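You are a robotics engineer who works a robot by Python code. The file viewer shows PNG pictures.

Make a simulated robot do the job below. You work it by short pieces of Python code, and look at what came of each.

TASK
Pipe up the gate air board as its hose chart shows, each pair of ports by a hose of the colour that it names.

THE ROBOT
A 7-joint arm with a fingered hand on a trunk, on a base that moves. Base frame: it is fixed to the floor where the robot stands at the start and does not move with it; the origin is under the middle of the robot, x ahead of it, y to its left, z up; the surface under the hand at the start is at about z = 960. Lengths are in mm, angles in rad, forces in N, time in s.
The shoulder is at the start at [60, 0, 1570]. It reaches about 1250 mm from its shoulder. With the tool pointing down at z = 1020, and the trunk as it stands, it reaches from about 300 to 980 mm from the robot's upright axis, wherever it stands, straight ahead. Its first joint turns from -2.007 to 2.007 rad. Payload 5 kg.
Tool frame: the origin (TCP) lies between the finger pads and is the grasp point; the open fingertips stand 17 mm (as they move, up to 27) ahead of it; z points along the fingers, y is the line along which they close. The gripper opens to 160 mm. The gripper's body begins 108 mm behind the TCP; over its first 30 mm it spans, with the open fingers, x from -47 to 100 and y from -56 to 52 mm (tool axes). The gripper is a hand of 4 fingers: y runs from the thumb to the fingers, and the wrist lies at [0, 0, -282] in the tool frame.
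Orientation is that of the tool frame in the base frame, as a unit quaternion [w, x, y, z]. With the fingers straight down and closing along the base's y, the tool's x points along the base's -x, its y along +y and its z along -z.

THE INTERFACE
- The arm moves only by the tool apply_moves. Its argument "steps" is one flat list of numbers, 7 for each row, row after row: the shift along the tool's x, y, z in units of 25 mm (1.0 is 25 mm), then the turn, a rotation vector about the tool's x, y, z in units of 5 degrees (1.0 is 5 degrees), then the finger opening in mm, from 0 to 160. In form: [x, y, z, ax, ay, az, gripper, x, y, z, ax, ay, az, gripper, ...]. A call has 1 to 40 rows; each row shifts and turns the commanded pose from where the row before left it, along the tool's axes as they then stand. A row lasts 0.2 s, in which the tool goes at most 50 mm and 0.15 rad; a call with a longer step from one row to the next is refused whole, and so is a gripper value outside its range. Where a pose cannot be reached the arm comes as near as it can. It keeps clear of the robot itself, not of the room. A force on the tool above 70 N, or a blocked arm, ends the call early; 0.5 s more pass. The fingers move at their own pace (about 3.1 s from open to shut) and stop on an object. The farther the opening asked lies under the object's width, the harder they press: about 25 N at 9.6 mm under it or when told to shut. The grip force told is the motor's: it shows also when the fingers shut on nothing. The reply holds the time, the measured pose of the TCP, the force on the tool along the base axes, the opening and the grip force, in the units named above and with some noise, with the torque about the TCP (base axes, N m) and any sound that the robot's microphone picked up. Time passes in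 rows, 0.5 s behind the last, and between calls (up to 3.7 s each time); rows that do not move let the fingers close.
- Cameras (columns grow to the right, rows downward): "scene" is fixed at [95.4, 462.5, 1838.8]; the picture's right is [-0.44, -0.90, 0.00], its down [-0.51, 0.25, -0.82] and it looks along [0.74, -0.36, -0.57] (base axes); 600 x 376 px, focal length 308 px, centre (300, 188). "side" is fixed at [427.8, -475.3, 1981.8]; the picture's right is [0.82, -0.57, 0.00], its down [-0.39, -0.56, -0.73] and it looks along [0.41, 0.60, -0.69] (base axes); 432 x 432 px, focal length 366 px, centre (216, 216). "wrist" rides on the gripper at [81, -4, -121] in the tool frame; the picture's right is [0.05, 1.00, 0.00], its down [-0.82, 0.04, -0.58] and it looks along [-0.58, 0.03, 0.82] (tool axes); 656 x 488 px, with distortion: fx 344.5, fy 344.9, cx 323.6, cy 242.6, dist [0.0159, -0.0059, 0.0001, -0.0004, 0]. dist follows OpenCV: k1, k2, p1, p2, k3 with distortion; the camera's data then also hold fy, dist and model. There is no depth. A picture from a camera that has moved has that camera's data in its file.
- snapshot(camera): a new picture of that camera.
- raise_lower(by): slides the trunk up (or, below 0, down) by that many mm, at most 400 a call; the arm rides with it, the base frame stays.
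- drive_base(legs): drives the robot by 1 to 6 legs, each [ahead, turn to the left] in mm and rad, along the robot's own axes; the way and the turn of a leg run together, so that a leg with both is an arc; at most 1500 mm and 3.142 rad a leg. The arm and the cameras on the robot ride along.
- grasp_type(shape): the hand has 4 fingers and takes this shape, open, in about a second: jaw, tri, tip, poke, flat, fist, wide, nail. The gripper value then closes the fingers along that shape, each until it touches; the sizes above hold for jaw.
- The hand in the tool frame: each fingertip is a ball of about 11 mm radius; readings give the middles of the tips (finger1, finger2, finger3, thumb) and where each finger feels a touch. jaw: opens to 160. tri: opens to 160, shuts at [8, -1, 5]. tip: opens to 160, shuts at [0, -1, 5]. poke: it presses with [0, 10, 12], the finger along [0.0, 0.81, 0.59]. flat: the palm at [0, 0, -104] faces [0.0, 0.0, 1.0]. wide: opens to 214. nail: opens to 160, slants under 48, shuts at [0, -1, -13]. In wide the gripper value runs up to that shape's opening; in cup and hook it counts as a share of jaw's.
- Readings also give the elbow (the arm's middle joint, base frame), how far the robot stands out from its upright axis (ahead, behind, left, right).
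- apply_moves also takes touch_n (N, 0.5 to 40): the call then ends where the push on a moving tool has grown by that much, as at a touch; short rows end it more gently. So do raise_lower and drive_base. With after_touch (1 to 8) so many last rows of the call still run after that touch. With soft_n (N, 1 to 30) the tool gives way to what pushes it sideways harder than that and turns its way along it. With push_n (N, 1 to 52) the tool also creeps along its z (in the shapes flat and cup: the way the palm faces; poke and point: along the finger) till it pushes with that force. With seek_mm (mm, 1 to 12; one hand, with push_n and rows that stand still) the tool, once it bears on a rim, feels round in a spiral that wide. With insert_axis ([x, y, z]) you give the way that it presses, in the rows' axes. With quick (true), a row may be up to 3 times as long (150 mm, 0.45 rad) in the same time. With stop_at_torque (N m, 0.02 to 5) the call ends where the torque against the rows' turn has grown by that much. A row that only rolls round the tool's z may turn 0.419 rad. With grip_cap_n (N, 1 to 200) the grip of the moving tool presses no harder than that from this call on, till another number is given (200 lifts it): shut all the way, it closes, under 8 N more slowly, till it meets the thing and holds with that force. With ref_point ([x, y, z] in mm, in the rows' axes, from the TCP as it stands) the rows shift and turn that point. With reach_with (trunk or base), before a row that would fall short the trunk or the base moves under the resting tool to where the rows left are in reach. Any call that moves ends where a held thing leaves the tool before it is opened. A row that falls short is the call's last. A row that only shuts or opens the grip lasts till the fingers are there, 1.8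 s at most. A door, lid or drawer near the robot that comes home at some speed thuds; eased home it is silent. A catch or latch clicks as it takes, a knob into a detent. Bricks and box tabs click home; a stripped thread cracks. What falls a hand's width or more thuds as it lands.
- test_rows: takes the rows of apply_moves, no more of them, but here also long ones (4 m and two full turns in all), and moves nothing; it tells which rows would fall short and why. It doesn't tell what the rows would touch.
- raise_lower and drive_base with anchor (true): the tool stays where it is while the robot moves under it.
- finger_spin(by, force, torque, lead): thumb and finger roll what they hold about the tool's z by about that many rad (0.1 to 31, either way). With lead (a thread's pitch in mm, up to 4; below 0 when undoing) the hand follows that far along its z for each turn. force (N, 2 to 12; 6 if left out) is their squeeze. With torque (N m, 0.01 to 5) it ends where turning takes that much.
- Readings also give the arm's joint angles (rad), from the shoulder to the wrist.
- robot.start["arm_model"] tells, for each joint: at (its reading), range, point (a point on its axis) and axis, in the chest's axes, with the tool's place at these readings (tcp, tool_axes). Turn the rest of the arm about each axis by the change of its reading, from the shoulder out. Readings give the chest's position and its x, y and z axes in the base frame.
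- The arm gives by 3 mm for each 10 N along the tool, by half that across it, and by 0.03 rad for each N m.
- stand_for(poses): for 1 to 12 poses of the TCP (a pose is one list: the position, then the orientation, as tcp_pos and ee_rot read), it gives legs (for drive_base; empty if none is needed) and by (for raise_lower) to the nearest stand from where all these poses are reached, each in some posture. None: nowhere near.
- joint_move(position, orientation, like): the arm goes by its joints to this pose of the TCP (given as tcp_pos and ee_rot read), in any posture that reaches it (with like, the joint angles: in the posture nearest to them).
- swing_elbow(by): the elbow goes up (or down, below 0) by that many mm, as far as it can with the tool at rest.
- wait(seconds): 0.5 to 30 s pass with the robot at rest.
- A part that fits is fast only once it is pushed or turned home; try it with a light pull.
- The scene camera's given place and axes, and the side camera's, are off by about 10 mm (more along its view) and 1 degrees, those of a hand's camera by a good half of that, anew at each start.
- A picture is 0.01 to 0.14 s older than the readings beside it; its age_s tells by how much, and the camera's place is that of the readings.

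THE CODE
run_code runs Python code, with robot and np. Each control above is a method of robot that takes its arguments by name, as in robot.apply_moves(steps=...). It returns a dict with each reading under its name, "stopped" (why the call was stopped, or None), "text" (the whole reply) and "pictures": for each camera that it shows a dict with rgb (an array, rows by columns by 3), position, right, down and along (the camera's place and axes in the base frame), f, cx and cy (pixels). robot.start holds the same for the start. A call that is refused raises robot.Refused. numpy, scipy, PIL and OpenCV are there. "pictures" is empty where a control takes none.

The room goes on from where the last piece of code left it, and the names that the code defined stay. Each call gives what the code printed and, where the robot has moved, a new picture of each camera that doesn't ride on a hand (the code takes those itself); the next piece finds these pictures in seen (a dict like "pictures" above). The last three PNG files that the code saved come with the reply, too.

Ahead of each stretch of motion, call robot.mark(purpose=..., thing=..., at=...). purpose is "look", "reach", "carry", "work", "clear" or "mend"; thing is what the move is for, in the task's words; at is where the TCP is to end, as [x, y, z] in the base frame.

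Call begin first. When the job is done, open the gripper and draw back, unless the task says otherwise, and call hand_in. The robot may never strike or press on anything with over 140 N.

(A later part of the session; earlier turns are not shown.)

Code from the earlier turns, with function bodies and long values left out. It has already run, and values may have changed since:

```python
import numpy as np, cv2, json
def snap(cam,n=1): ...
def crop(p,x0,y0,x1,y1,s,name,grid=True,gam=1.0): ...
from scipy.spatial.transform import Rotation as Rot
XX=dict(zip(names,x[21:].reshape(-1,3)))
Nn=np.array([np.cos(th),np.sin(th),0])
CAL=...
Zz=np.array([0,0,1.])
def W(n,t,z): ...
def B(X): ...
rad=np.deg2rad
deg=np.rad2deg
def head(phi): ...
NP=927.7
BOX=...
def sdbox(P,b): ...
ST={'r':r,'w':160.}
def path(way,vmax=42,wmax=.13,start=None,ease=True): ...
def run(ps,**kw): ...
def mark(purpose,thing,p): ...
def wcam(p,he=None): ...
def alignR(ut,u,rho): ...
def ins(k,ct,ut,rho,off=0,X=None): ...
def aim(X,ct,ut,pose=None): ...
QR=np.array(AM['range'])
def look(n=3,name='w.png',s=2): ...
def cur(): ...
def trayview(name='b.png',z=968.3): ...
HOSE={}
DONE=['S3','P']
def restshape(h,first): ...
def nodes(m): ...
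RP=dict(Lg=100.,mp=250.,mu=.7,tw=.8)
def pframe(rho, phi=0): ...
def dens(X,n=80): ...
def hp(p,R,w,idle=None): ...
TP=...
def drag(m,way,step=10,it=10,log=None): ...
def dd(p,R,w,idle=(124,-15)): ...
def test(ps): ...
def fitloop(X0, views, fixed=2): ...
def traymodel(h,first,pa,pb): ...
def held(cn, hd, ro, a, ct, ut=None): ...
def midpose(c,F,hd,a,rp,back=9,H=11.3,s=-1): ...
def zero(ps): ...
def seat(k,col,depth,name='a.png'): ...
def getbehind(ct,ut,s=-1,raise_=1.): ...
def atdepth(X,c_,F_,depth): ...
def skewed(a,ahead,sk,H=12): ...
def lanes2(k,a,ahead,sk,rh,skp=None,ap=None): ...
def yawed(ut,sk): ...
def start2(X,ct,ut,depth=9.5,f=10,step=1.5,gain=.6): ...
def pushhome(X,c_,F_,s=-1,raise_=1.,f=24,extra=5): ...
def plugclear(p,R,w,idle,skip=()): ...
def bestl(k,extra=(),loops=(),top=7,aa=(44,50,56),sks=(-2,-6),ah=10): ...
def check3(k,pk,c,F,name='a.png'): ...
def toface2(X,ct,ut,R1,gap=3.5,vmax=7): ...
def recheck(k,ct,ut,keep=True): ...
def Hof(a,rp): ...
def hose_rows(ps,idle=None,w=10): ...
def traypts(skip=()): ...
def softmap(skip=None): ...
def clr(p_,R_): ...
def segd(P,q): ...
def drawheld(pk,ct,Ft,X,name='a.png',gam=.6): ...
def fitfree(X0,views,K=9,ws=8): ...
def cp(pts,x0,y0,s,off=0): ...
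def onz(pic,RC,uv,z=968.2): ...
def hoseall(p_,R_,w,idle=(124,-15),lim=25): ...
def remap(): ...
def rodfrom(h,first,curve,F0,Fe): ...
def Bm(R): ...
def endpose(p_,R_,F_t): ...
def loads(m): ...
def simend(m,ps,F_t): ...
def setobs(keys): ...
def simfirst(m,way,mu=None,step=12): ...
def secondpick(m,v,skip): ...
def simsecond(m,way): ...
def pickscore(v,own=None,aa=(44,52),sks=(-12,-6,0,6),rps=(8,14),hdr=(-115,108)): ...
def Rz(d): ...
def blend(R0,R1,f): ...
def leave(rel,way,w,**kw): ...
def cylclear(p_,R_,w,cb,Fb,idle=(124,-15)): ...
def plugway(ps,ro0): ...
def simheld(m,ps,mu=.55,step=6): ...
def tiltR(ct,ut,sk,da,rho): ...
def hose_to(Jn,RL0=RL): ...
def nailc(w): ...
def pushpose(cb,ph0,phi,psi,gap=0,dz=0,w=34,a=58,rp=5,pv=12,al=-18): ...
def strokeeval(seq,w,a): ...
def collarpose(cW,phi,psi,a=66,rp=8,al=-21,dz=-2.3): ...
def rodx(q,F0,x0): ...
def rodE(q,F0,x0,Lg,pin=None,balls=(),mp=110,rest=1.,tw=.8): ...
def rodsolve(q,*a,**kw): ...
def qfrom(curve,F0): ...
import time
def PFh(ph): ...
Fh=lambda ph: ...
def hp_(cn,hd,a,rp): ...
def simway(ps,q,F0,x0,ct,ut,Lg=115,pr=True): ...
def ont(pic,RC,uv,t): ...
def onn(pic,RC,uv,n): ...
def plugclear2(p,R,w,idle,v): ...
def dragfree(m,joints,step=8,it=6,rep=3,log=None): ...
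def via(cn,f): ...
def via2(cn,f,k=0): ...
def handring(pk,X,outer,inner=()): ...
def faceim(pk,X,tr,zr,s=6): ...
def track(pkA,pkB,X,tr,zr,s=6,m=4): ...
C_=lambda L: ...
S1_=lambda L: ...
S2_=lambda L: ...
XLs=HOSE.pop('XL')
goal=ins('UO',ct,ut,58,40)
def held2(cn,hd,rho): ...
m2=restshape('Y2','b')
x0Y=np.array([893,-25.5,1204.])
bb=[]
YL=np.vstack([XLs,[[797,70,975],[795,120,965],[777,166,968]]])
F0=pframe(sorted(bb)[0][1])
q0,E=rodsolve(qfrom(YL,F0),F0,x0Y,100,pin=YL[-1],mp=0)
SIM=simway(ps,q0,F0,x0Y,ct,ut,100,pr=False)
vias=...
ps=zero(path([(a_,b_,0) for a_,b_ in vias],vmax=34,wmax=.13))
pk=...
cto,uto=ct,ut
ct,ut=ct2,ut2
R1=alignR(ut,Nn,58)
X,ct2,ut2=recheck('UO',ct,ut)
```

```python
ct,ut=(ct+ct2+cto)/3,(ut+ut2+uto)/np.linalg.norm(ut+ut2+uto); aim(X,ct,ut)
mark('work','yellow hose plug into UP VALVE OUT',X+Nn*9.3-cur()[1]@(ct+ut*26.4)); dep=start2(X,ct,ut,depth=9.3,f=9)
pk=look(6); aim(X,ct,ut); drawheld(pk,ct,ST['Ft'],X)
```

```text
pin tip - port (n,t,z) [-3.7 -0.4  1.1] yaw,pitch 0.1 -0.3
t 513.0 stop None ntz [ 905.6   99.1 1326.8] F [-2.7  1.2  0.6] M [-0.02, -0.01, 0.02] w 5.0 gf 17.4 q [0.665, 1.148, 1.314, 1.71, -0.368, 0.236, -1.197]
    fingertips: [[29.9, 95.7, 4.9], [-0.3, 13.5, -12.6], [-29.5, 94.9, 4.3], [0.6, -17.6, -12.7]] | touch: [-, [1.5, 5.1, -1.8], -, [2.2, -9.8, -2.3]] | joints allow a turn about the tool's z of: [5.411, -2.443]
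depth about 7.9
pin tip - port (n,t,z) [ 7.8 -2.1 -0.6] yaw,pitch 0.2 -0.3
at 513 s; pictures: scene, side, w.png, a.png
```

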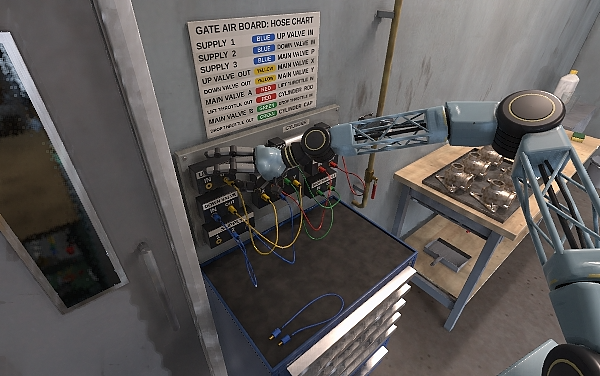

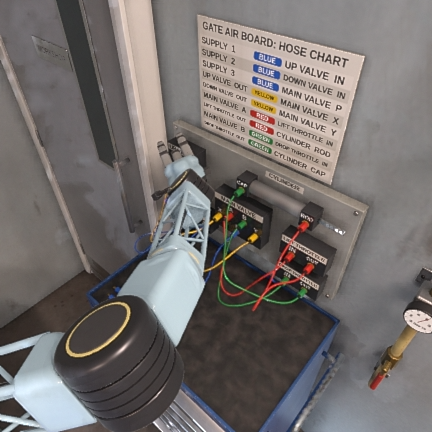

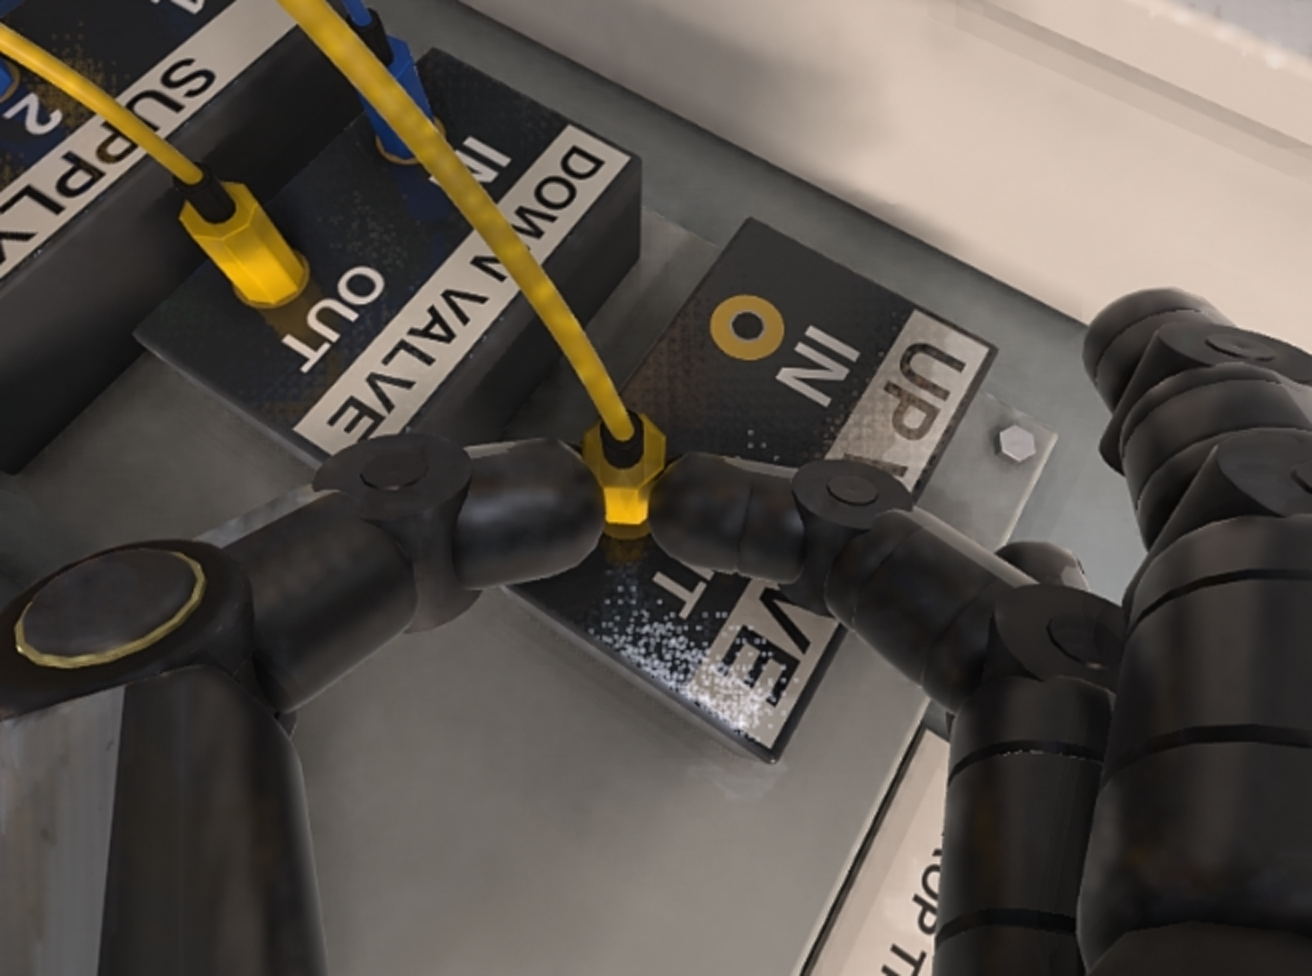

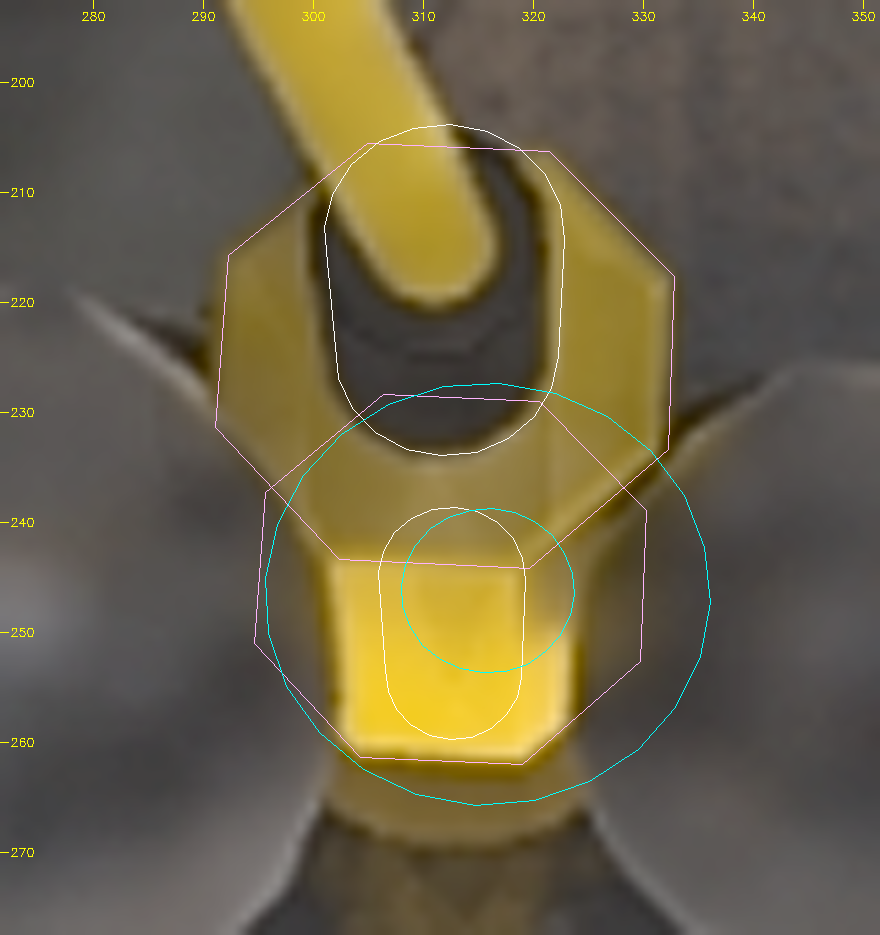

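```python
ps=getbehind(ct,ut); r=run(ps,grip_cap_n=17)
X,c_,F_=seat('UO','Y',6.8)
```

```text
shift [-19.2   4.   -3.6]
t 516.4 stop None ntz [ 887.6  101.5 1323.3] F [ 0.1 -0.   0.4] M [-0.02, -0.01, 0.01] w 5.0 gf 0.0 q [0.684, 1.131, 1.312, 1.759, -0.368, 0.215, -1.19]
    fingertips: [[29.7, 123.6, -14.1], [-0.3, 13.5, -12.6], [-30.6, 123.9, -14.0], [0.1, -16.6, -14.0]] | joints allow a turn about the tool's z of: [5.585, -2.443]
port UO [ 927.6   99.3 1325.2] shift [0.5 1.2 1.2] ['UI', 'S1']
fine plug [ 911.7  100.5 1322.9] phi,pitch,roll [-1.3  4.3 14.8] n 70 med 0.13 sd [0.7 0.4 0.1 0.2 0.2 0.6]
tip-port [10.5  0.7 -0.4] back face in tool [-8.9 -2.1  6. ] pinch y -0.2
at 516 s; pictures: scene, side, w.png, a.png
```

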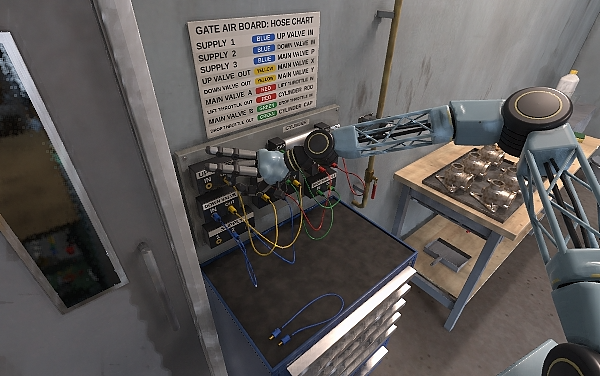

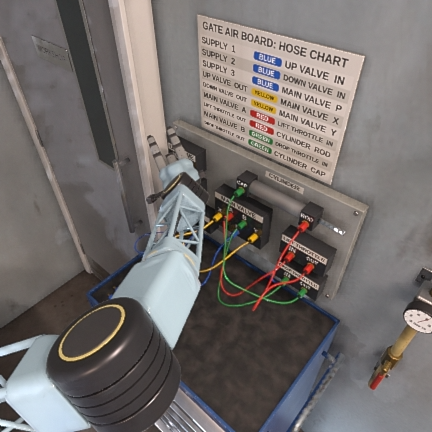

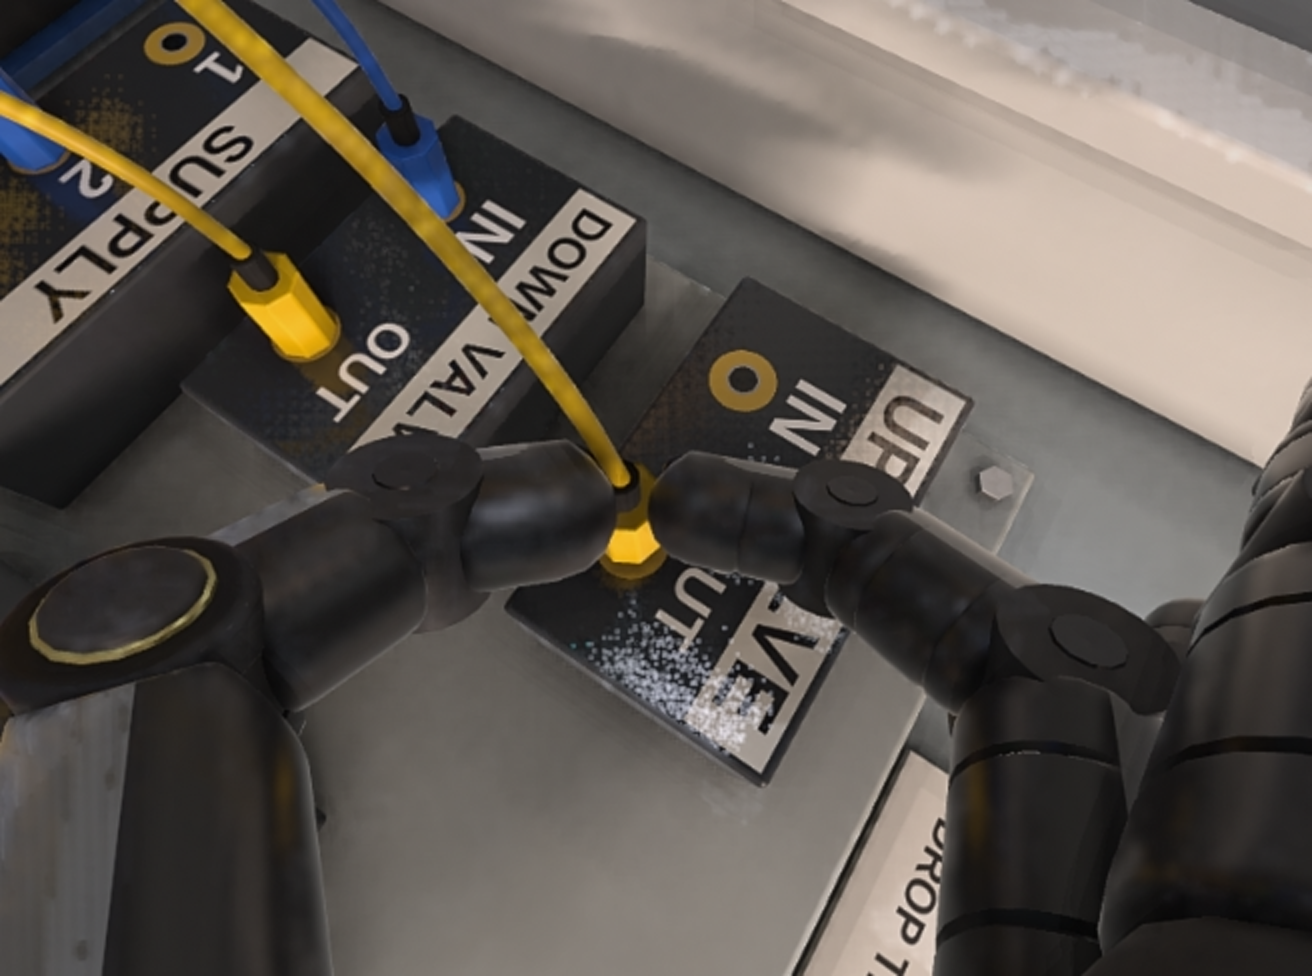

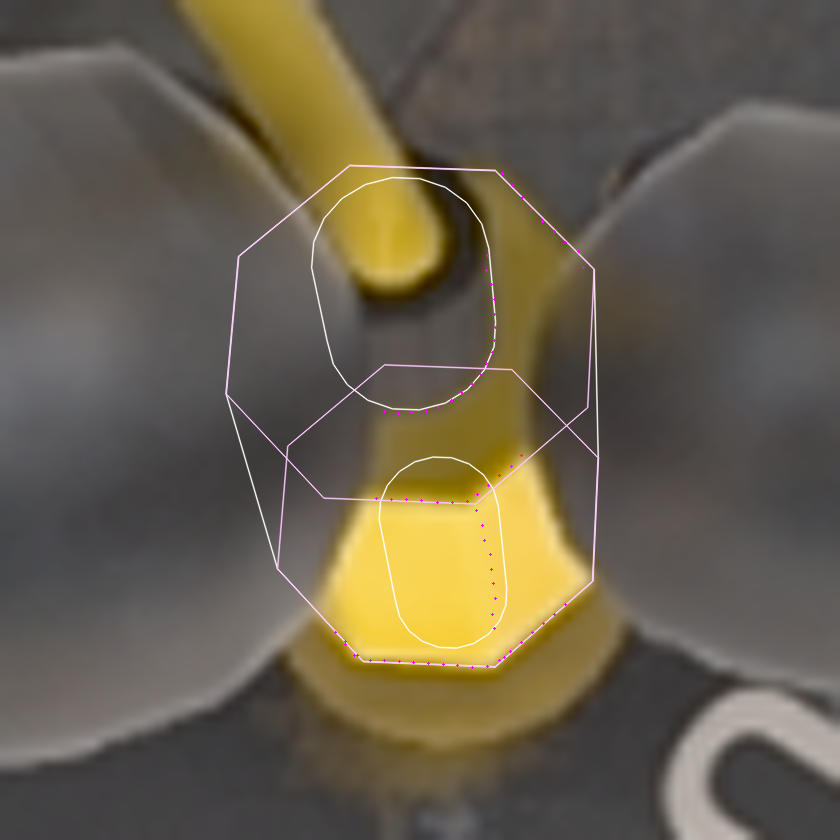

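```python
ok=pushhome(X,atdepth(X,c_,F_,7.0),F_); print(ok)
pk=look(4)
sc=snap('scene',6); sd=snap('side',6); pc=sc; pd_=sd
crop(sc,180,130,360,350,5,'sc.png'); trayview('b.png')
```

```text
gap 1.0 side [-0.   0.5 -2.6] axis [-0.  -0.2  0.1] push 13.2
t 518.7 stop None ntz [ 897.8  101.1 1324.4] F [-9.  -1.6 -0.4] M [0.0, 0.04, -0.08] w 5.8 gf 0.1 q [0.67, 1.14, 1.309, 1.73, -0.368, 0.232, -1.192]
    fingertips: [[29.7, 123.6, -14.1], [-0.3, 13.5, -12.6], [-30.6, 123.9, -14.0], [-0.3, -14.5, -13.8]] | touch: [-, -, -, [-6.9, -5.9, -2.3]] | joints allow a turn about the tool's z of: [5.411, -2.443] | heard: snap
True
at 519 s; pictures: scene, side, w.png, sc.png, b.png
```

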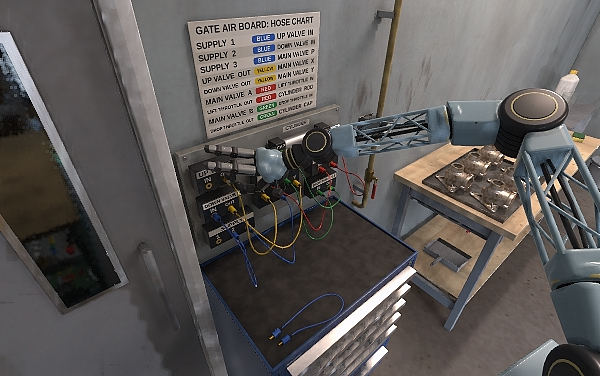

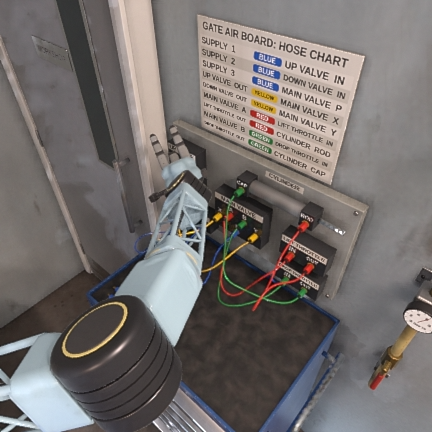

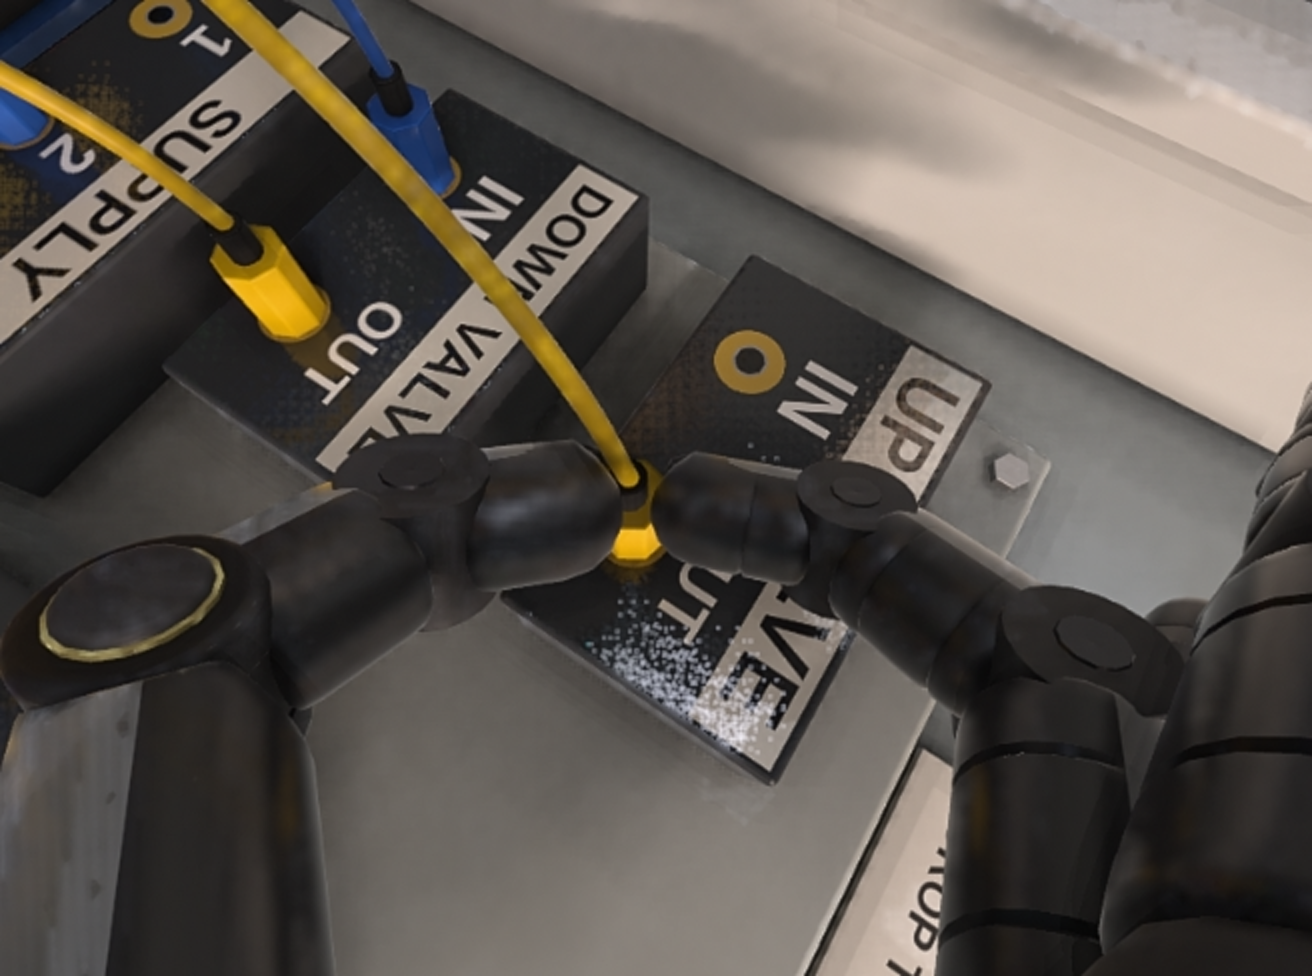

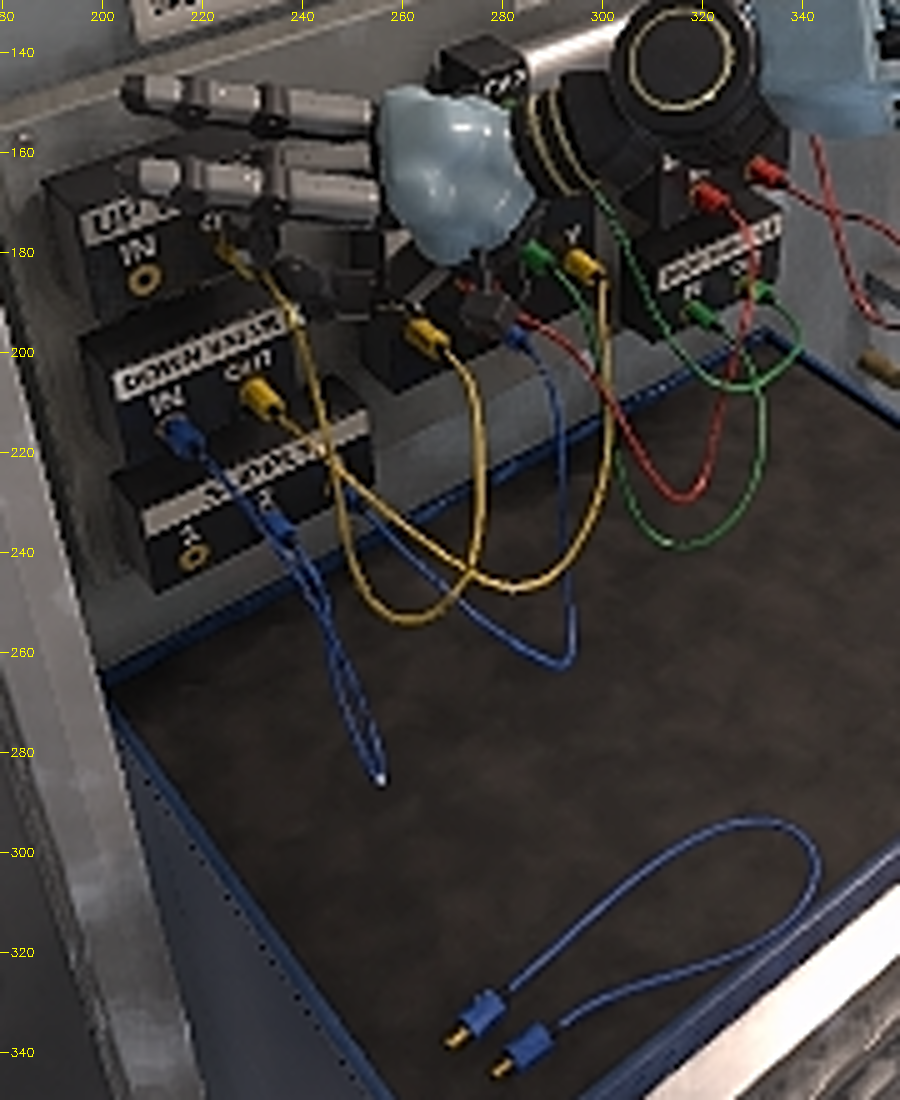

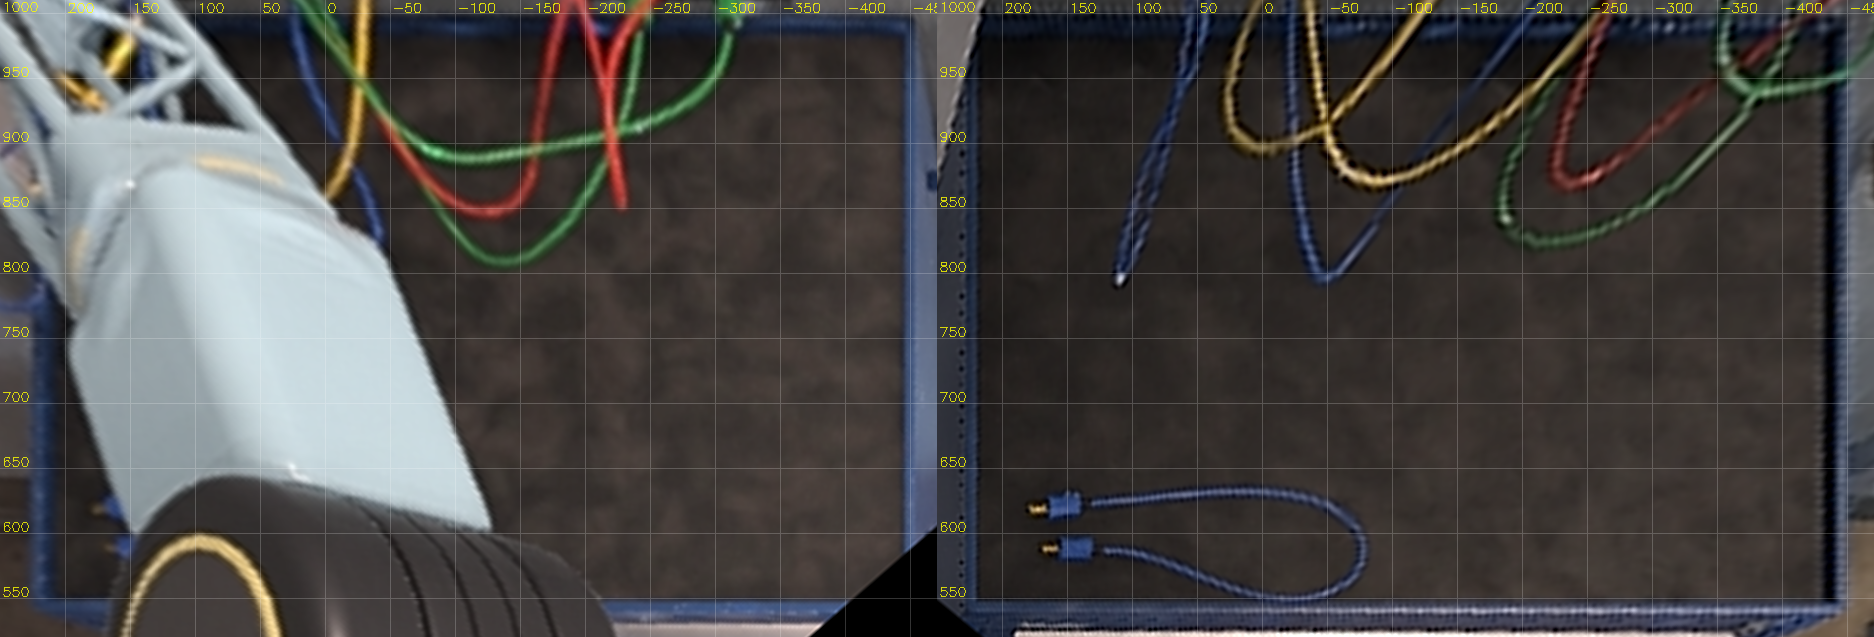

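```python
DONE.append('UO')
X0=SIM[-1].copy(); X0+=np.linspace(0,1,len(X0))[:,None]**2*(np.array([893,98,1324.])-X0[-1])
o1=cp([(455,358),(473,390),(481,450),(480,520),(468,575),(445,610),(410,622),(378,610),(355,575),(340,510),(325,430),(305,350),(285,305),(260,275)],180,130,5,0)
o3=cp([(625,470),(590,420),(540,355),(480,280),(400,190),(310,90),(230,10)],0,0,2,0)
HOSE['UX']=fitloop(X0,[(sc,CAL['scene'],o1),(pk,wcam(pk),o3)]); print(HOSE['UX'][::8].round())
remap(); softmap('B1b')
for ah in (9,13): bestl('S1',aa=(42,46,50,56),sks=(4,0,-4,-8),ah=ah,top=6)
bestl('UI',aa=(46,50,56),sks=(0,-4,-8),ah=9)
```

```text
rms px 0.31 length 476.0
[[ 893.  -26. 1204.]
 [ 844.  -16. 1186.]
 [ 814.    6. 1154.]
 [ 796.   26. 1123.]
 [ 787.   57. 1105.]
 [ 777.   98. 1129.]
 [ 787.  117. 1180.]
 [ 813.  108. 1228.]
 [ 833.  103. 1270.]
 [ 861.   98. 1307.]]
S1 () ()
    5.7 (-125, 50, 4, (4, 'th', 'frame'), (18, 'cam', 'SD'))
    0.9 (-110, 50, 0, (-1, 'f3', 'tray'), (19, 'cam', 'SD'))
    -0.4 (-90, 50, -8, (-2, 'f3', 'tray'), (18, 'cam', 'SD'))
    -4.5 (-75, 42, -8, (0, 'f3', 'frame'), (-10, 'cam', 'SD'))
    -7.9 (115, 42, 0, (-1, 'f3', 'DOWN'), (-20, 'body', 'SP'))
    -8.7 (60, 42, -8, (-2, 'f1', 'frame'), (-20, 'body', 'UX'))
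S1 () ()
    6.7 (-125, 50, 4, (5, 'f3', 'tray'), (18, 'cam', 'SD'))
    1.6 (-85, 50, -8, (0, 'f3', 'frame'), (16, 'cam', 'SD'))
    1.1 (-100, 50, 0, (-1, 'f3', 'frame'), (18, 'cam', 'SD'))
    -5.6 (-70, 42, -8, (-1, 'f3', 'frame'), (-11, 'cam', 'SD'))
    -5.7 (60, 42, -8, (1, 'f3', 'plugDI'), (-20, 'body', 'DY'))
    -7.9 (115, 42, 0, (-1, 'f3', 'DOWN'), (-20, 'body', 'SP'))
UI () ()
    8.6 (70, 56, -8, (11, 'th', 'plugUO'), (10, 'th', 'UX'))
    8.4 (85, 56, -8, (18, 'th', 'DOWN'), (10, 'th', 'UX'))
    7.6 (100, 56, -8, (13, 'th', 'plugDO'), (8, 'th', 'UX'))
    4.9 (115, 56, -4, (9, 'f3', 'UP'), (-2, 'body', 'UX'))
    0.6 (55, 56, 0, (1, 'f1', 'frame'), (2, 'th', 'UX'))
    -4.7 (-75, 46, -8, (-3, 'f3', 'frame'), (1, 'f1', 'SD'))
    -11.2 (-90, 50, -8, (-9, 'f3', 'plugDI'), (0, 'f3', 'SD'))
at 519 s; pictures: none, as the robot has not moved
```

```python
def phases(k,a,sk,ro,ah,pr=False):
    c_t,u_t=skewed(a,ah,sk); R=alignR(u_t,Nn,ro); p1=XX[k]+Nn*(7.5-26.4)-R@c_t; p2=XX[k]+Nn*(14.4-38.4)-R@np.array([-7.4,-.2,.3]); out=[]
    for nm_,p_,w_,idle in (('app',p1-Nn*25,8,(95,4)),('in',p1,8,(95,4)),('mid',p1,14,(110,-4)),('open',p1-Nn*2,16,(124,-15)),('back',p2-Nn*11,14,(124,-15)),('push',p2,6,(124,-15))):
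        P,r,nm=hp(p_,R,w_,idle); o=[]
        for kk,b in BOX.items():
            d=sdbox(P,b)-r
            if kk=='SUP': d=np.where(nm=='nails',99,d)
            o.append((round(float(d.min()),1),str(nm[d.argmin()]),kk))
        for kk in ('S2','DI','DO','UO'):
            n,t,z=B(XX[kk]); d=sdbox(P,(NP-32,NP,t-8,t+8,z-8,z+8))-r; o.append((round(float(d.min()),1),str(nm[d.argmin()]),'plug'+kk))
        out.append((nm_,sorted(o)[:2]))
    if pr: [print('   ',o) for o in out]
    return min(o[1][0] for o in out)
res_=[]
for a_ in (44,47,50,53,56):
  for sk in (-2,1,4,7):
    best=max((phases('S1',a_,sk,ro,11),ro) for ro in range(-140,-104,3)); res_.append((best[0][0],a_,sk,best[1],best[0]))
for x in sorted(res_,reverse=True)[:14]: print(x)
```

```text
(7.2, 50, 7, -128, (7.2, 'f3', 'tray'))
(7.0, 47, 7, -131, (7.0, 'body', 'rimL'))
(6.9, 44, 4, -131, (6.9, 'th', 'frame'))
(6.6, 44, 7, -131, (6.6, 'f3', 'tray'))
(5.8, 47, 4, -128, (5.8, 'th', 'frame'))
(4.8, 50, 4, -125, (4.8, 'th', 'frame'))
(4.6, 44, 1, -125, (4.6, 'th', 'frame'))
(4.2, 53, 7, -131, (4.2, 'body', 'rimL'))
(4.0, 53, 4, -122, (4.0, 'body', 'frame'))
(3.3, 47, 1, -122, (3.3, 'f3', 'tray'))
(2.2, 50, 1, -119, (2.2, 'f3', 'tray'))
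(2.0, 44, -2, -119, (2.0, 'f3', 'tray'))
(1.7, 53, 1, -119, (1.7, 'th', 'frame'))
(1.3, 47, -2, -119, (1.3, 'th', 'frame'))
at 519 s; pictures: none, as the robot has not moved
```

```python
ctB,utB=skewed(45,10,1); goalS=ins('S1',ctB,yawed(utB,4),-130,0)
def hB(cn,hd,rho,pit=0):
    u=head(hd)*np.cos(rad(pit))+Zz*np.sin(rad(pit)); R_=alignR(utB,u,rho); return W(*cn)-R_@ctB,R_
def simB(first,wy,Lg=100,mu=.7,free=False,step=8):
    pa,pb=(TP['B1a'],TP['B1b']) if first=='a' else (TP['B1b'],TP['B1a']); RP.update(Lg=Lg,mu=mu)
    m=traymodel('B1',first,pa,pb); ps_=path([(a_,b_,0) for a_,b_ in wy],start=hB((pa[0],pa[1],968),pa[2],0),vmax=30,wmax=.2,ease=False)
    if free: m,e=dragfree(m,[B(p_+R_@(ctB-utB*20)) for p_,R_,_ in ps_])
    else:
        R0=hB((pa[0],pa[1],968),pa[2],0)[1]; Frel=Bm(R0).T@m['R'][0]
        m=drag(m,[(B(p_+R_@ctB),Bm(R_)@Frel) for p_,R_,_ in ps_],step=step,it=8); e=nodes(m)[-1]; e=(round(e[0]),round(e[1]),round(e[2]),round(deg(np.arctan2(m['R'][-1][1,0],m['R'][-1][0,0]))))
    RP.update(Lg=95,mu=.8); return m,e
endB=[hB((760,215,1075),0,-120),hB((840,185,1095),0,-130),goalS]
fam=dict(direct=[hB((630,170,1030),70,0),hB((650,200,1075),25,-50)],
         high=[hB((630,160,1100),70,0),hB((640,200,1170),20,-60)],
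         left=[hB((620,230,1040),70,0),hB((640,290,1075),25,-60)],
         right=[hB((650,60,1050),60,0),hB((660,100,1080),10,-50),hB((690,210,1075),0,-100)])
setobs(None); RES={}
for first in 'ab':
  for nm,wy in fam.items():
    o=[]
    for free in (False,True):
        m,e=simB(first,wy+endB,free=free); RES[first,nm,free]=m; o.append(e)
    print(first,nm,o,nodes(RES[first,nm,False])[[5,9,13,17,21]].round().tolist())
```

```text
a direct [(569, 189, 968, 149), (568, 166, 968, 156)] [[832.0, 136.0, 1079.0], [782.0, 96.0, 1049.0], [755.0, 45.0, 1010.0], [726.0, 69.0, 962.0], [674.0, 118.0, 962.0]]
a high [(581, 188, 968, 147), (560, 165, 968, 164)] [[832.0, 135.0, 1079.0], [783.0, 93.0, 1050.0], [760.0, 40.0, 1011.0], [734.0, 65.0, 962.0], [684.0, 115.0, 962.0]]
a left [(557, 189, 968, 150), (550, 184, 968, 158)] [[832.0, 137.0, 1078.0], [780.0, 99.0, 1048.0], [751.0, 49.0, 1008.0], [716.0, 73.0, 962.0], [664.0, 121.0, 962.0]]
a right [(794, 32, 968, -45), (571, 152, 968, 158)] [[833.0, 169.0, 1073.0], [782.0, 200.0, 1034.0], [732.0, 232.0, 995.0], [693.0, 193.0, 964.0], [709.0, 125.0, 962.0]]
b direct [(860, 128, 968, 21), (618, 171, 968, 163)] [[838.0, 160.0, 1064.0], [800.0, 178.0, 1007.0], [755.0, 211.0, 964.0], [706.0, 174.0, 965.0], [738.0, 114.0, 963.0]]
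b high [(836, 81, 968, -4), (864, 159, 968, 39)] [[838.0, 159.0, 1064.0], [800.0, 176.0, 1007.0], [758.0, 211.0, 963.0], [703.0, 183.0, 965.0], [717.0, 117.0, 963.0]]
b left [(857, 120, 968, 17), (636, 196, 968, 154)] [[838.0, 160.0, 1064.0], [800.0, 178.0, 1007.0], [756.0, 211.0, 964.0], [705.0, 175.0, 965.0], [734.0, 114.0, 963.0]]
b right [(808, 48, 968, -25), (615, 162, 968, 167)] [[838.0, 158.0, 1065.0], [801.0, 174.0, 1006.0], [761.0, 211.0, 962.0], [702.0, 187.0, 965.0], [706.0, 119.0, 964.0]]
at 519 s; pictures: none, as the robot has not moved
```

```python
print(QR.round(2))
rng=np.random.default_rng(1); OUT=[]
def mkway(x):
    return [hB((x[0],x[1],x[2]),x[3],x[4]),hB((x[5],x[6],x[7]),x[8],x[9]),hB((700,215,1085),0,-110)]+endB
def evalm(m,e):
    if e[2]>971: return (50,)
    return pickscore((e[0],e[1],e[3]),own=nodes(m)[2:],aa=(50,56),sks=(-12,-6,0,6,12),rps=(4,10))
t0=time.time()
while time.time()-t0<150:
    first='ab'[rng.integers(2)]
    x=np.r_[rng.uniform(540,700),rng.uniform(-200,300),rng.uniform(1020,1250),rng.uniform(0,90),rng.uniform(-50,20),rng.uniform(540,690),rng.uniform(-100,330),rng.uniform(1040,1300),rng.uniform(-30,30),rng.uniform(-110,-30)]
    m,e=simB(first,mkway(x),step=12); OUT.append((evalm(m,e),first,e,x.round()))
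print(len(OUT))
for o in sorted(OUT,key=lambda o:o[0][0])[:25]: print(o[0],o[1],o[2],o[3].astype(int).tolist())
```

```text
[[-1.95  1.95]
 [-0.31  2.71]
 [-2.57  2.57]
 [ 0.03  2.57]
 [-2.86  2.86]
 [-2.01  2.01]
 [-3.    3.  ]]
138
(np.float64(0.0), 50, -102, 4, 11, 41) a (658, -17, 968, -102) [692, -128, 1238, 28, -20, 664, 76, 1183, -28, -50]
(np.float64(0.0), 50, -50, 4, 11, 74) b (762, 18, 968, -50) [626, -35, 1201, 27, -18, 560, 73, 1093, -14, -50]
(np.float64(0.0), 50, -111, 4, 13, 33) b (639, -22, 968, -111) [634, -188, 1175, 83, 8, 673, 184, 1104, 16, -93]
(np.float64(0.0), 50, -31, 4, 8, 35) b (797, 40, 968, -31) [550, 213, 1058, 34, -28, 644, -23, 1143, -30, -89]
(np.float64(0.0), 50, -103, 10, 15, 35) b (658, -3, 968, -103) [607, -147, 1166, 34, 1, 638, 85, 1266, 8, -45]
(np.float64(0.0), 50, -99, 10, 16, 39) a (667, -16, 968, -99) [627, -102, 1249, 22, -32, 551, 11, 1238, 12, -100]
(np.float64(0.0), 56, -111, 4, 14, 35) b (639, -4, 968, -111) [624, -125, 1242, 36, -29, 667, -46, 1231, -19, -79]
(np.float64(0.0), 50, -67, 4, 7, 64) a (745, 3, 968, -67) [586, 174, 1122, 19, 13, 543, 31, 1300, -14, -42]
(np.float64(0.0), 50, -50, 10, 8, 68) a (780, 20, 968, -50) [669, 115, 1103, 68, -48, 607, 60, 1164, -22, -92]
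(np.float64(0.0), 50, -46, 4, 11, 68) b (770, 22, 968, -46) [630, -6, 1202, 54, 10, 650, 159, 1115, 17, -90]
(np.float64(0.0), 50, -49, 4, 11, 74) b (764, 19, 968, -49) [694, 70, 1198, 48, -7, 545, -20, 1215, 4, -97]
(np.float64(0.0), 50, -63, 10, 11, 66) a (754, 7, 968, -63) [692, -123, 1137, 13, 0, 581, -42, 1052, -20, -95]
(np.float64(0.0), 50, -50, 4, 12, 74) b (761, 18, 968, -50) [555, 100, 1080, 24, -30, 555, 219, 1209, 6, -107]
(np.float64(0.0), 50, -41, 4, 11, 57) b (778, 27, 968, -41) [644, 92, 1035, 5, -35, 561, 323, 1041, -8, -105]
(np.float64(0.0), 50, -110, 4, 8, 33) b (640, -4, 968, -110) [642, -177, 1036, 7, -31, 626, 246, 1109, -13, -44]
(np.float64(0.0), 50, -99, 10, 17, 37) a (664, -16, 968, -99) [620, -182, 1212, 5, 8, 662, 297, 1213, -20, -75]
(np.float64(0.0), 50, -45, 4, 11, 66) b (771, 23, 968, -45) [610, 116, 1108, 61, -36, 593, 134, 1151, -23, -33]
(np.float64(0.0), 50, -66, 10, 10, 65) a (748, 4, 968, -66) [673, -21, 1237, 73, 19, 570, 105, 1140, 7, -90]
(np.float64(0.0), 50, -50, 4, 11, 74) b (762, 18, 968, -50) [556, 38, 1167, 35, 19, 601, 29, 1252, -2, -88]
(np.float64(0.0), 50, -55, 10, 10, 71) a (769, 14, 968, -55) [696, -115, 1161, 3, -44, 571, 326, 1229, 22, -106]
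(np.float64(0.0), 50, -105, 10, 14, 32) b (653, -3, 968, -105) [632, -134, 1185, 50, -20, 678, 268, 1097, -20, -37]
(np.float64(0.0), 50, -68, 4, 12, 61) b (728, 6, 968, -68) [694, -68, 1184, 87, 3, 646, 211, 1249, -14, -60]
(np.float64(0.0), 50, -55, 10, 10, 71) a (769, 14, 968, -55) [636, 49, 1115, 62, -27, 631, 213, 1074, -10, -34]
(np.float64(0.0), 50, -100, 4, 8, 43) a (662, -16, 968, -100) [620, -87, 1042, 82, 3, 567, 254, 1118, 8, -82]
(np.float64(0.0), 50, -68, 4, 8, 64) a (743, 2, 968, -68) [700, 38, 1088, 52, -24, 558, 126, 1248, 23, -32]
at 519 s; pictures: none, as the robot has not moved
```

```python
import collections
for f in 'ab':
    O=[o for o in OUT if o[1]==f]; print(f,len(O),'good',sum(o[0][0]<3 for o in O)); print('  bad:',[(o[2][0],o[2][1],o[2][3],int(o[3][1]),int(o[3][2]),int(o[3][6]),int(o[3][7])) for o in O if o[0][0]>=3][:30])
cands={'R1':[640,20,1080,45,-10,620,110,1120,0,-70],'R2':[640,-80,1120,45,0,630,80,1130,0,-60],'R3':[640,-150,1180,40,0,630,60,1200,0,-60],'H':[630,100,1200,45,-10,620,160,1230,0,-70],'H2':[630,0,1230,45,-10,620,120,1250,0,-70]}
t0=time.time()
for nm,x in cands.items():
    o=[]
    for Lg,mu,fr in ((100,.7,False),(90,1.1,False),(120,.5,False),(115,1.1,False),(110,.8,True)):
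        m,e=simB('a',mkway(x),Lg,mu,fr,step=12); o.append((e[0],e[1],e[3],float(evalm(m,e)[0])))
    print(nm,o,round(time.time()-t0))
```

```text
a 69 good 46
  bad: [(485, 186, 175, 290, 1241, -31, 1292), (571, 198, 161, 188, 1161, 98, 1056), (828, 76, -22, 220, 1137, 252, 1218), (572, 144, 176, -59, 1070, -35, 1165), (836, 84, -29, -58, 1092, 233, 1246), (578, 191, 161, 145, 1135, -43, 1172), (516, 191, 167, 244, 1228, 96, 1272), (486, 207, 174, 265, 1221, 81, 1047), (488, 203, 172, 244, 1189, 275, 1076), (504, 205, 171, 296, 1030, 207, 1216), (829, 76, -22, 293, 1110, 45, 1219), (829, 75, -23, -21, 1145, 281, 1257), (841, 103, -16, 229, 1091, 246, 1160), (567, 197, 163, 179, 1182, 78, 1049), (589, 184, 163, 110, 1122, 30, 1124), (844, 128, -9, 175, 1050, 194, 1225), (593, 190, 161, 183, 1074, 30, 1109), (835, 71, -32, 196, 1032, 308, 1207), (592, -18, -124, -167, 1177, -83, 1173), (839, 99, -18, 288, 1120, -64, 1207), (572, 166, 164, 49, 1154, -35, 1184), (843, 107, -14, -88, 1128, 269, 1267), (577, 179, 163, 161, 1088, 7, 1240)]
b 69 good 55
  bad: [(850, 101, 7, 221, 1110, 124, 1120), (827, 71, -10, 179, 1103, 117, 1044), (863, 158, 36, 279, 1239, 304, 1046), (827, 70, -11, 204, 1201, -30, 1046), (861, 133, 23, 283, 1125, 141, 1201), (858, 120, 17, 281, 1169, 38, 1181), (863, 156, 35, 253, 1218, 116, 1050), (847, 98, 5, 128, 1104, 256, 1115), (852, 104, 8, 281, 1145, 99, 1161), (854, 107, 10, 212, 1124, -21, 1102), (855, 110, 11, 214, 1168, 123, 1047), (856, 115, 14, 297, 1168, 306, 1236), (840, 87, -1, 278, 1225, -56, 1133), (852, 104, 8, 281, 1178, 125, 1133)]
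R1 [(739, 1, -70, 0.0), (715, 102, 3, 3.2), (818, 27, -62, 8.7), (661, -3, -103, 0.0), (570, 156, 158, 99.0)] 6
R2 [(711, -6, -83, 1.2), (685, 78, -23, 0.0), (787, 13, -73, 6.0), (647, -3, -108, 0.0), (572, 145, 160, 99.0)] 13
R3 [(630, -18, -112, 0.0), (681, 75, -27, 0.0), (733, 1, -92, 3.6), (626, -4, -114, 0.0), (573, 141, 161, 99.0)] 20
H [(768, 13, -56, 0.0), (639, 59, -55, 0.0), (914, 173, 12, 84.5), (692, 2, -94, 1.8), (582, 161, 160, 99.0)] 26
H2 [(698, -8, -89, 1.2), (646, 61, -50, 0.0), (820, 28, -61, 8.5), (673, -1, -99, 0.2), (586, 150, 161, 99.0)] 33
at 519 s; pictures: none, as the robot has not moved
```

```python
cands={'R0':[620,110,1050,50,-15,640,170,1090,5,-75],'R1':[640,20,1080,45,-10,620,110,1120,0,-70],'R2':[640,-80,1120,45,0,630,80,1130,0,-60],'R3':[640,-150,1180,40,0,630,60,1200,0,-60],'R4':[660,-300,1120,40,0,630,0,1200,0,-60],'H2':[630,0,1230,45,-10,620,120,1250,0,-70],'H3':[630,-100,1330,45,-10,620,100,1300,0,-70]}
t0=time.time()
for nm,x in cands.items():
    o=[]
    for Lg,mu,fr in ((100,.7,False),(90,1.1,False),(120,.5,False),(115,1.1,False),(110,.8,True)):
        m,e=simB('b',mkway(x),Lg,mu,fr,step=12); o.append((e[0],e[1],e[3],float(evalm(m,e)[0])))
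    print(nm,o,round(time.time()-t0))
for nm,ot in (('B1b','B1a'),('B1a','B1b')):
  v=TP[nm]
  for dh in (-14,-10):
    for rp in (-1,2,6):
        pg,Rg=midpose(W(v[0],v[1],967.5),Fh(v[2]),v[2]+dh,44,rp,back=9,H=Hof(44,rp)); print(nm,dh,rp,dd(pg,Rg,18)[0],dd(pg,Rg,8,(104,0))[0][0],plugclear2(pg,Rg,18,(124,-15),TP[ot]))
```

```text
R0 [(794, 37, -32, 0.0), (726, 130, 15, 0.0), (862, 34, -34, 28.5), (791, 42, -30, 0.0), (622, 191, 155, 99.0)] 6
R1 [(761, 17, -51, 0.0), (697, 107, -10, 0.5), (765, -10, -72, 2.0), (773, 31, -40, 0.0), (621, 184, 158, 99.0)] 14
R2 [(706, 1, -79, 0.2), (700, 108, -9, 0.1), (689, -17, -98, 0.0), (701, 7, -79, 0.0), (613, 167, 165, 99.0)] 25
R3 [(633, -11, -113, 0.0), (623, 35, -92, 0.0), (656, -18, -108, 0.1), (634, -10, -111, 0.0), (604, 154, 151, 99.0)] 35
R4 [(631, -26, -113, 0.0), (634, 47, -79, 0.0), (662, -71, -107, 0.0), (621, -15, -115, 0.0), (601, 114, 164, 99.0)] 47
H2 [(755, 15, -54, 0.0), (651, 81, -51, 0.0), (717, -15, -89, 2.5), (779, 34, -37, 0.0), (604, 162, 150, 99.0)] 55
H3 [(637, -4, -112, 0.0), (622, 45, -88, 0.0), (640, -19, -113, 0.0), (655, 0, -102, 0.0), (614, 96, -176, 99.0)] 66
B1b -14 -1 [(2, 'f2', 'rimF'), (17, 'cam', 'tray')] (2, 'f2', 'rimF') (2.9, 'th', -21)
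B1b -14 2 [(3, 'f2', 'rimF'), (17, 'cam', 'tray')] (4, 'f2', 'rimF') (1.8, 'th', -21)
B1b -14 6 [(5, 'f2', 'rimF'), (17, 'cam', 'tray')] (6, 'f2', 'rimF') (0.6, 'th', -21)
B1b -10 -1 [(2, 'f2', 'rimF'), (17, 'cam', 'tray')] (2, 'f2', 'rimF') (1.4, 'th', -21)
B1b -10 2 [(3, 'f2', 'rimF'), (17, 'cam', 'tray')] (4, 'f2', 'rimF') (0.2, 'th', -21)
B1b -10 6 [(6, 'f2', 'rimF'), (17, 'cam', 'tray')] (6, 'f2', 'rimF') (-1.2, 'th', -21)
B1a -14 -1 [(6, 'f1', 'rimF'), (10, 'f1', 'drawers')] (-3, 'f1', 'drawers') (-6.6, 'f2', -12)
B1a -14 2 [(9, 'f1', 'rimF'), (16, 'f1', 'drawers')] (3, 'f1', 'drawers') (-5.1, 'f2', -12)
B1a -14 6 [(14, 'f1', 'rimF'), (17, 'cam', 'tray')] (7, 'f1', 'rimF') (-3.2, 'f2', -12)
B1a -10 -1 [(4, 'f1', 'rimF'), (9, 'f1', 'drawers')] (-3, 'f1', 'drawers') (-6.4, 'f2', -12)
B1a -10 2 [(7, 'f1', 'rimF'), (15, 'f1', 'tray')] (1, 'f1', 'rimF') (-5.0, 'f2', -12)
B1a -10 6 [(12, 'f1', 'rimF'), (17, 'cam', 'tray')] (5, 'f1', 'rimF') (-3.0, 'f2', -12)
at 519 s; pictures: none, as the robot has not moved
```

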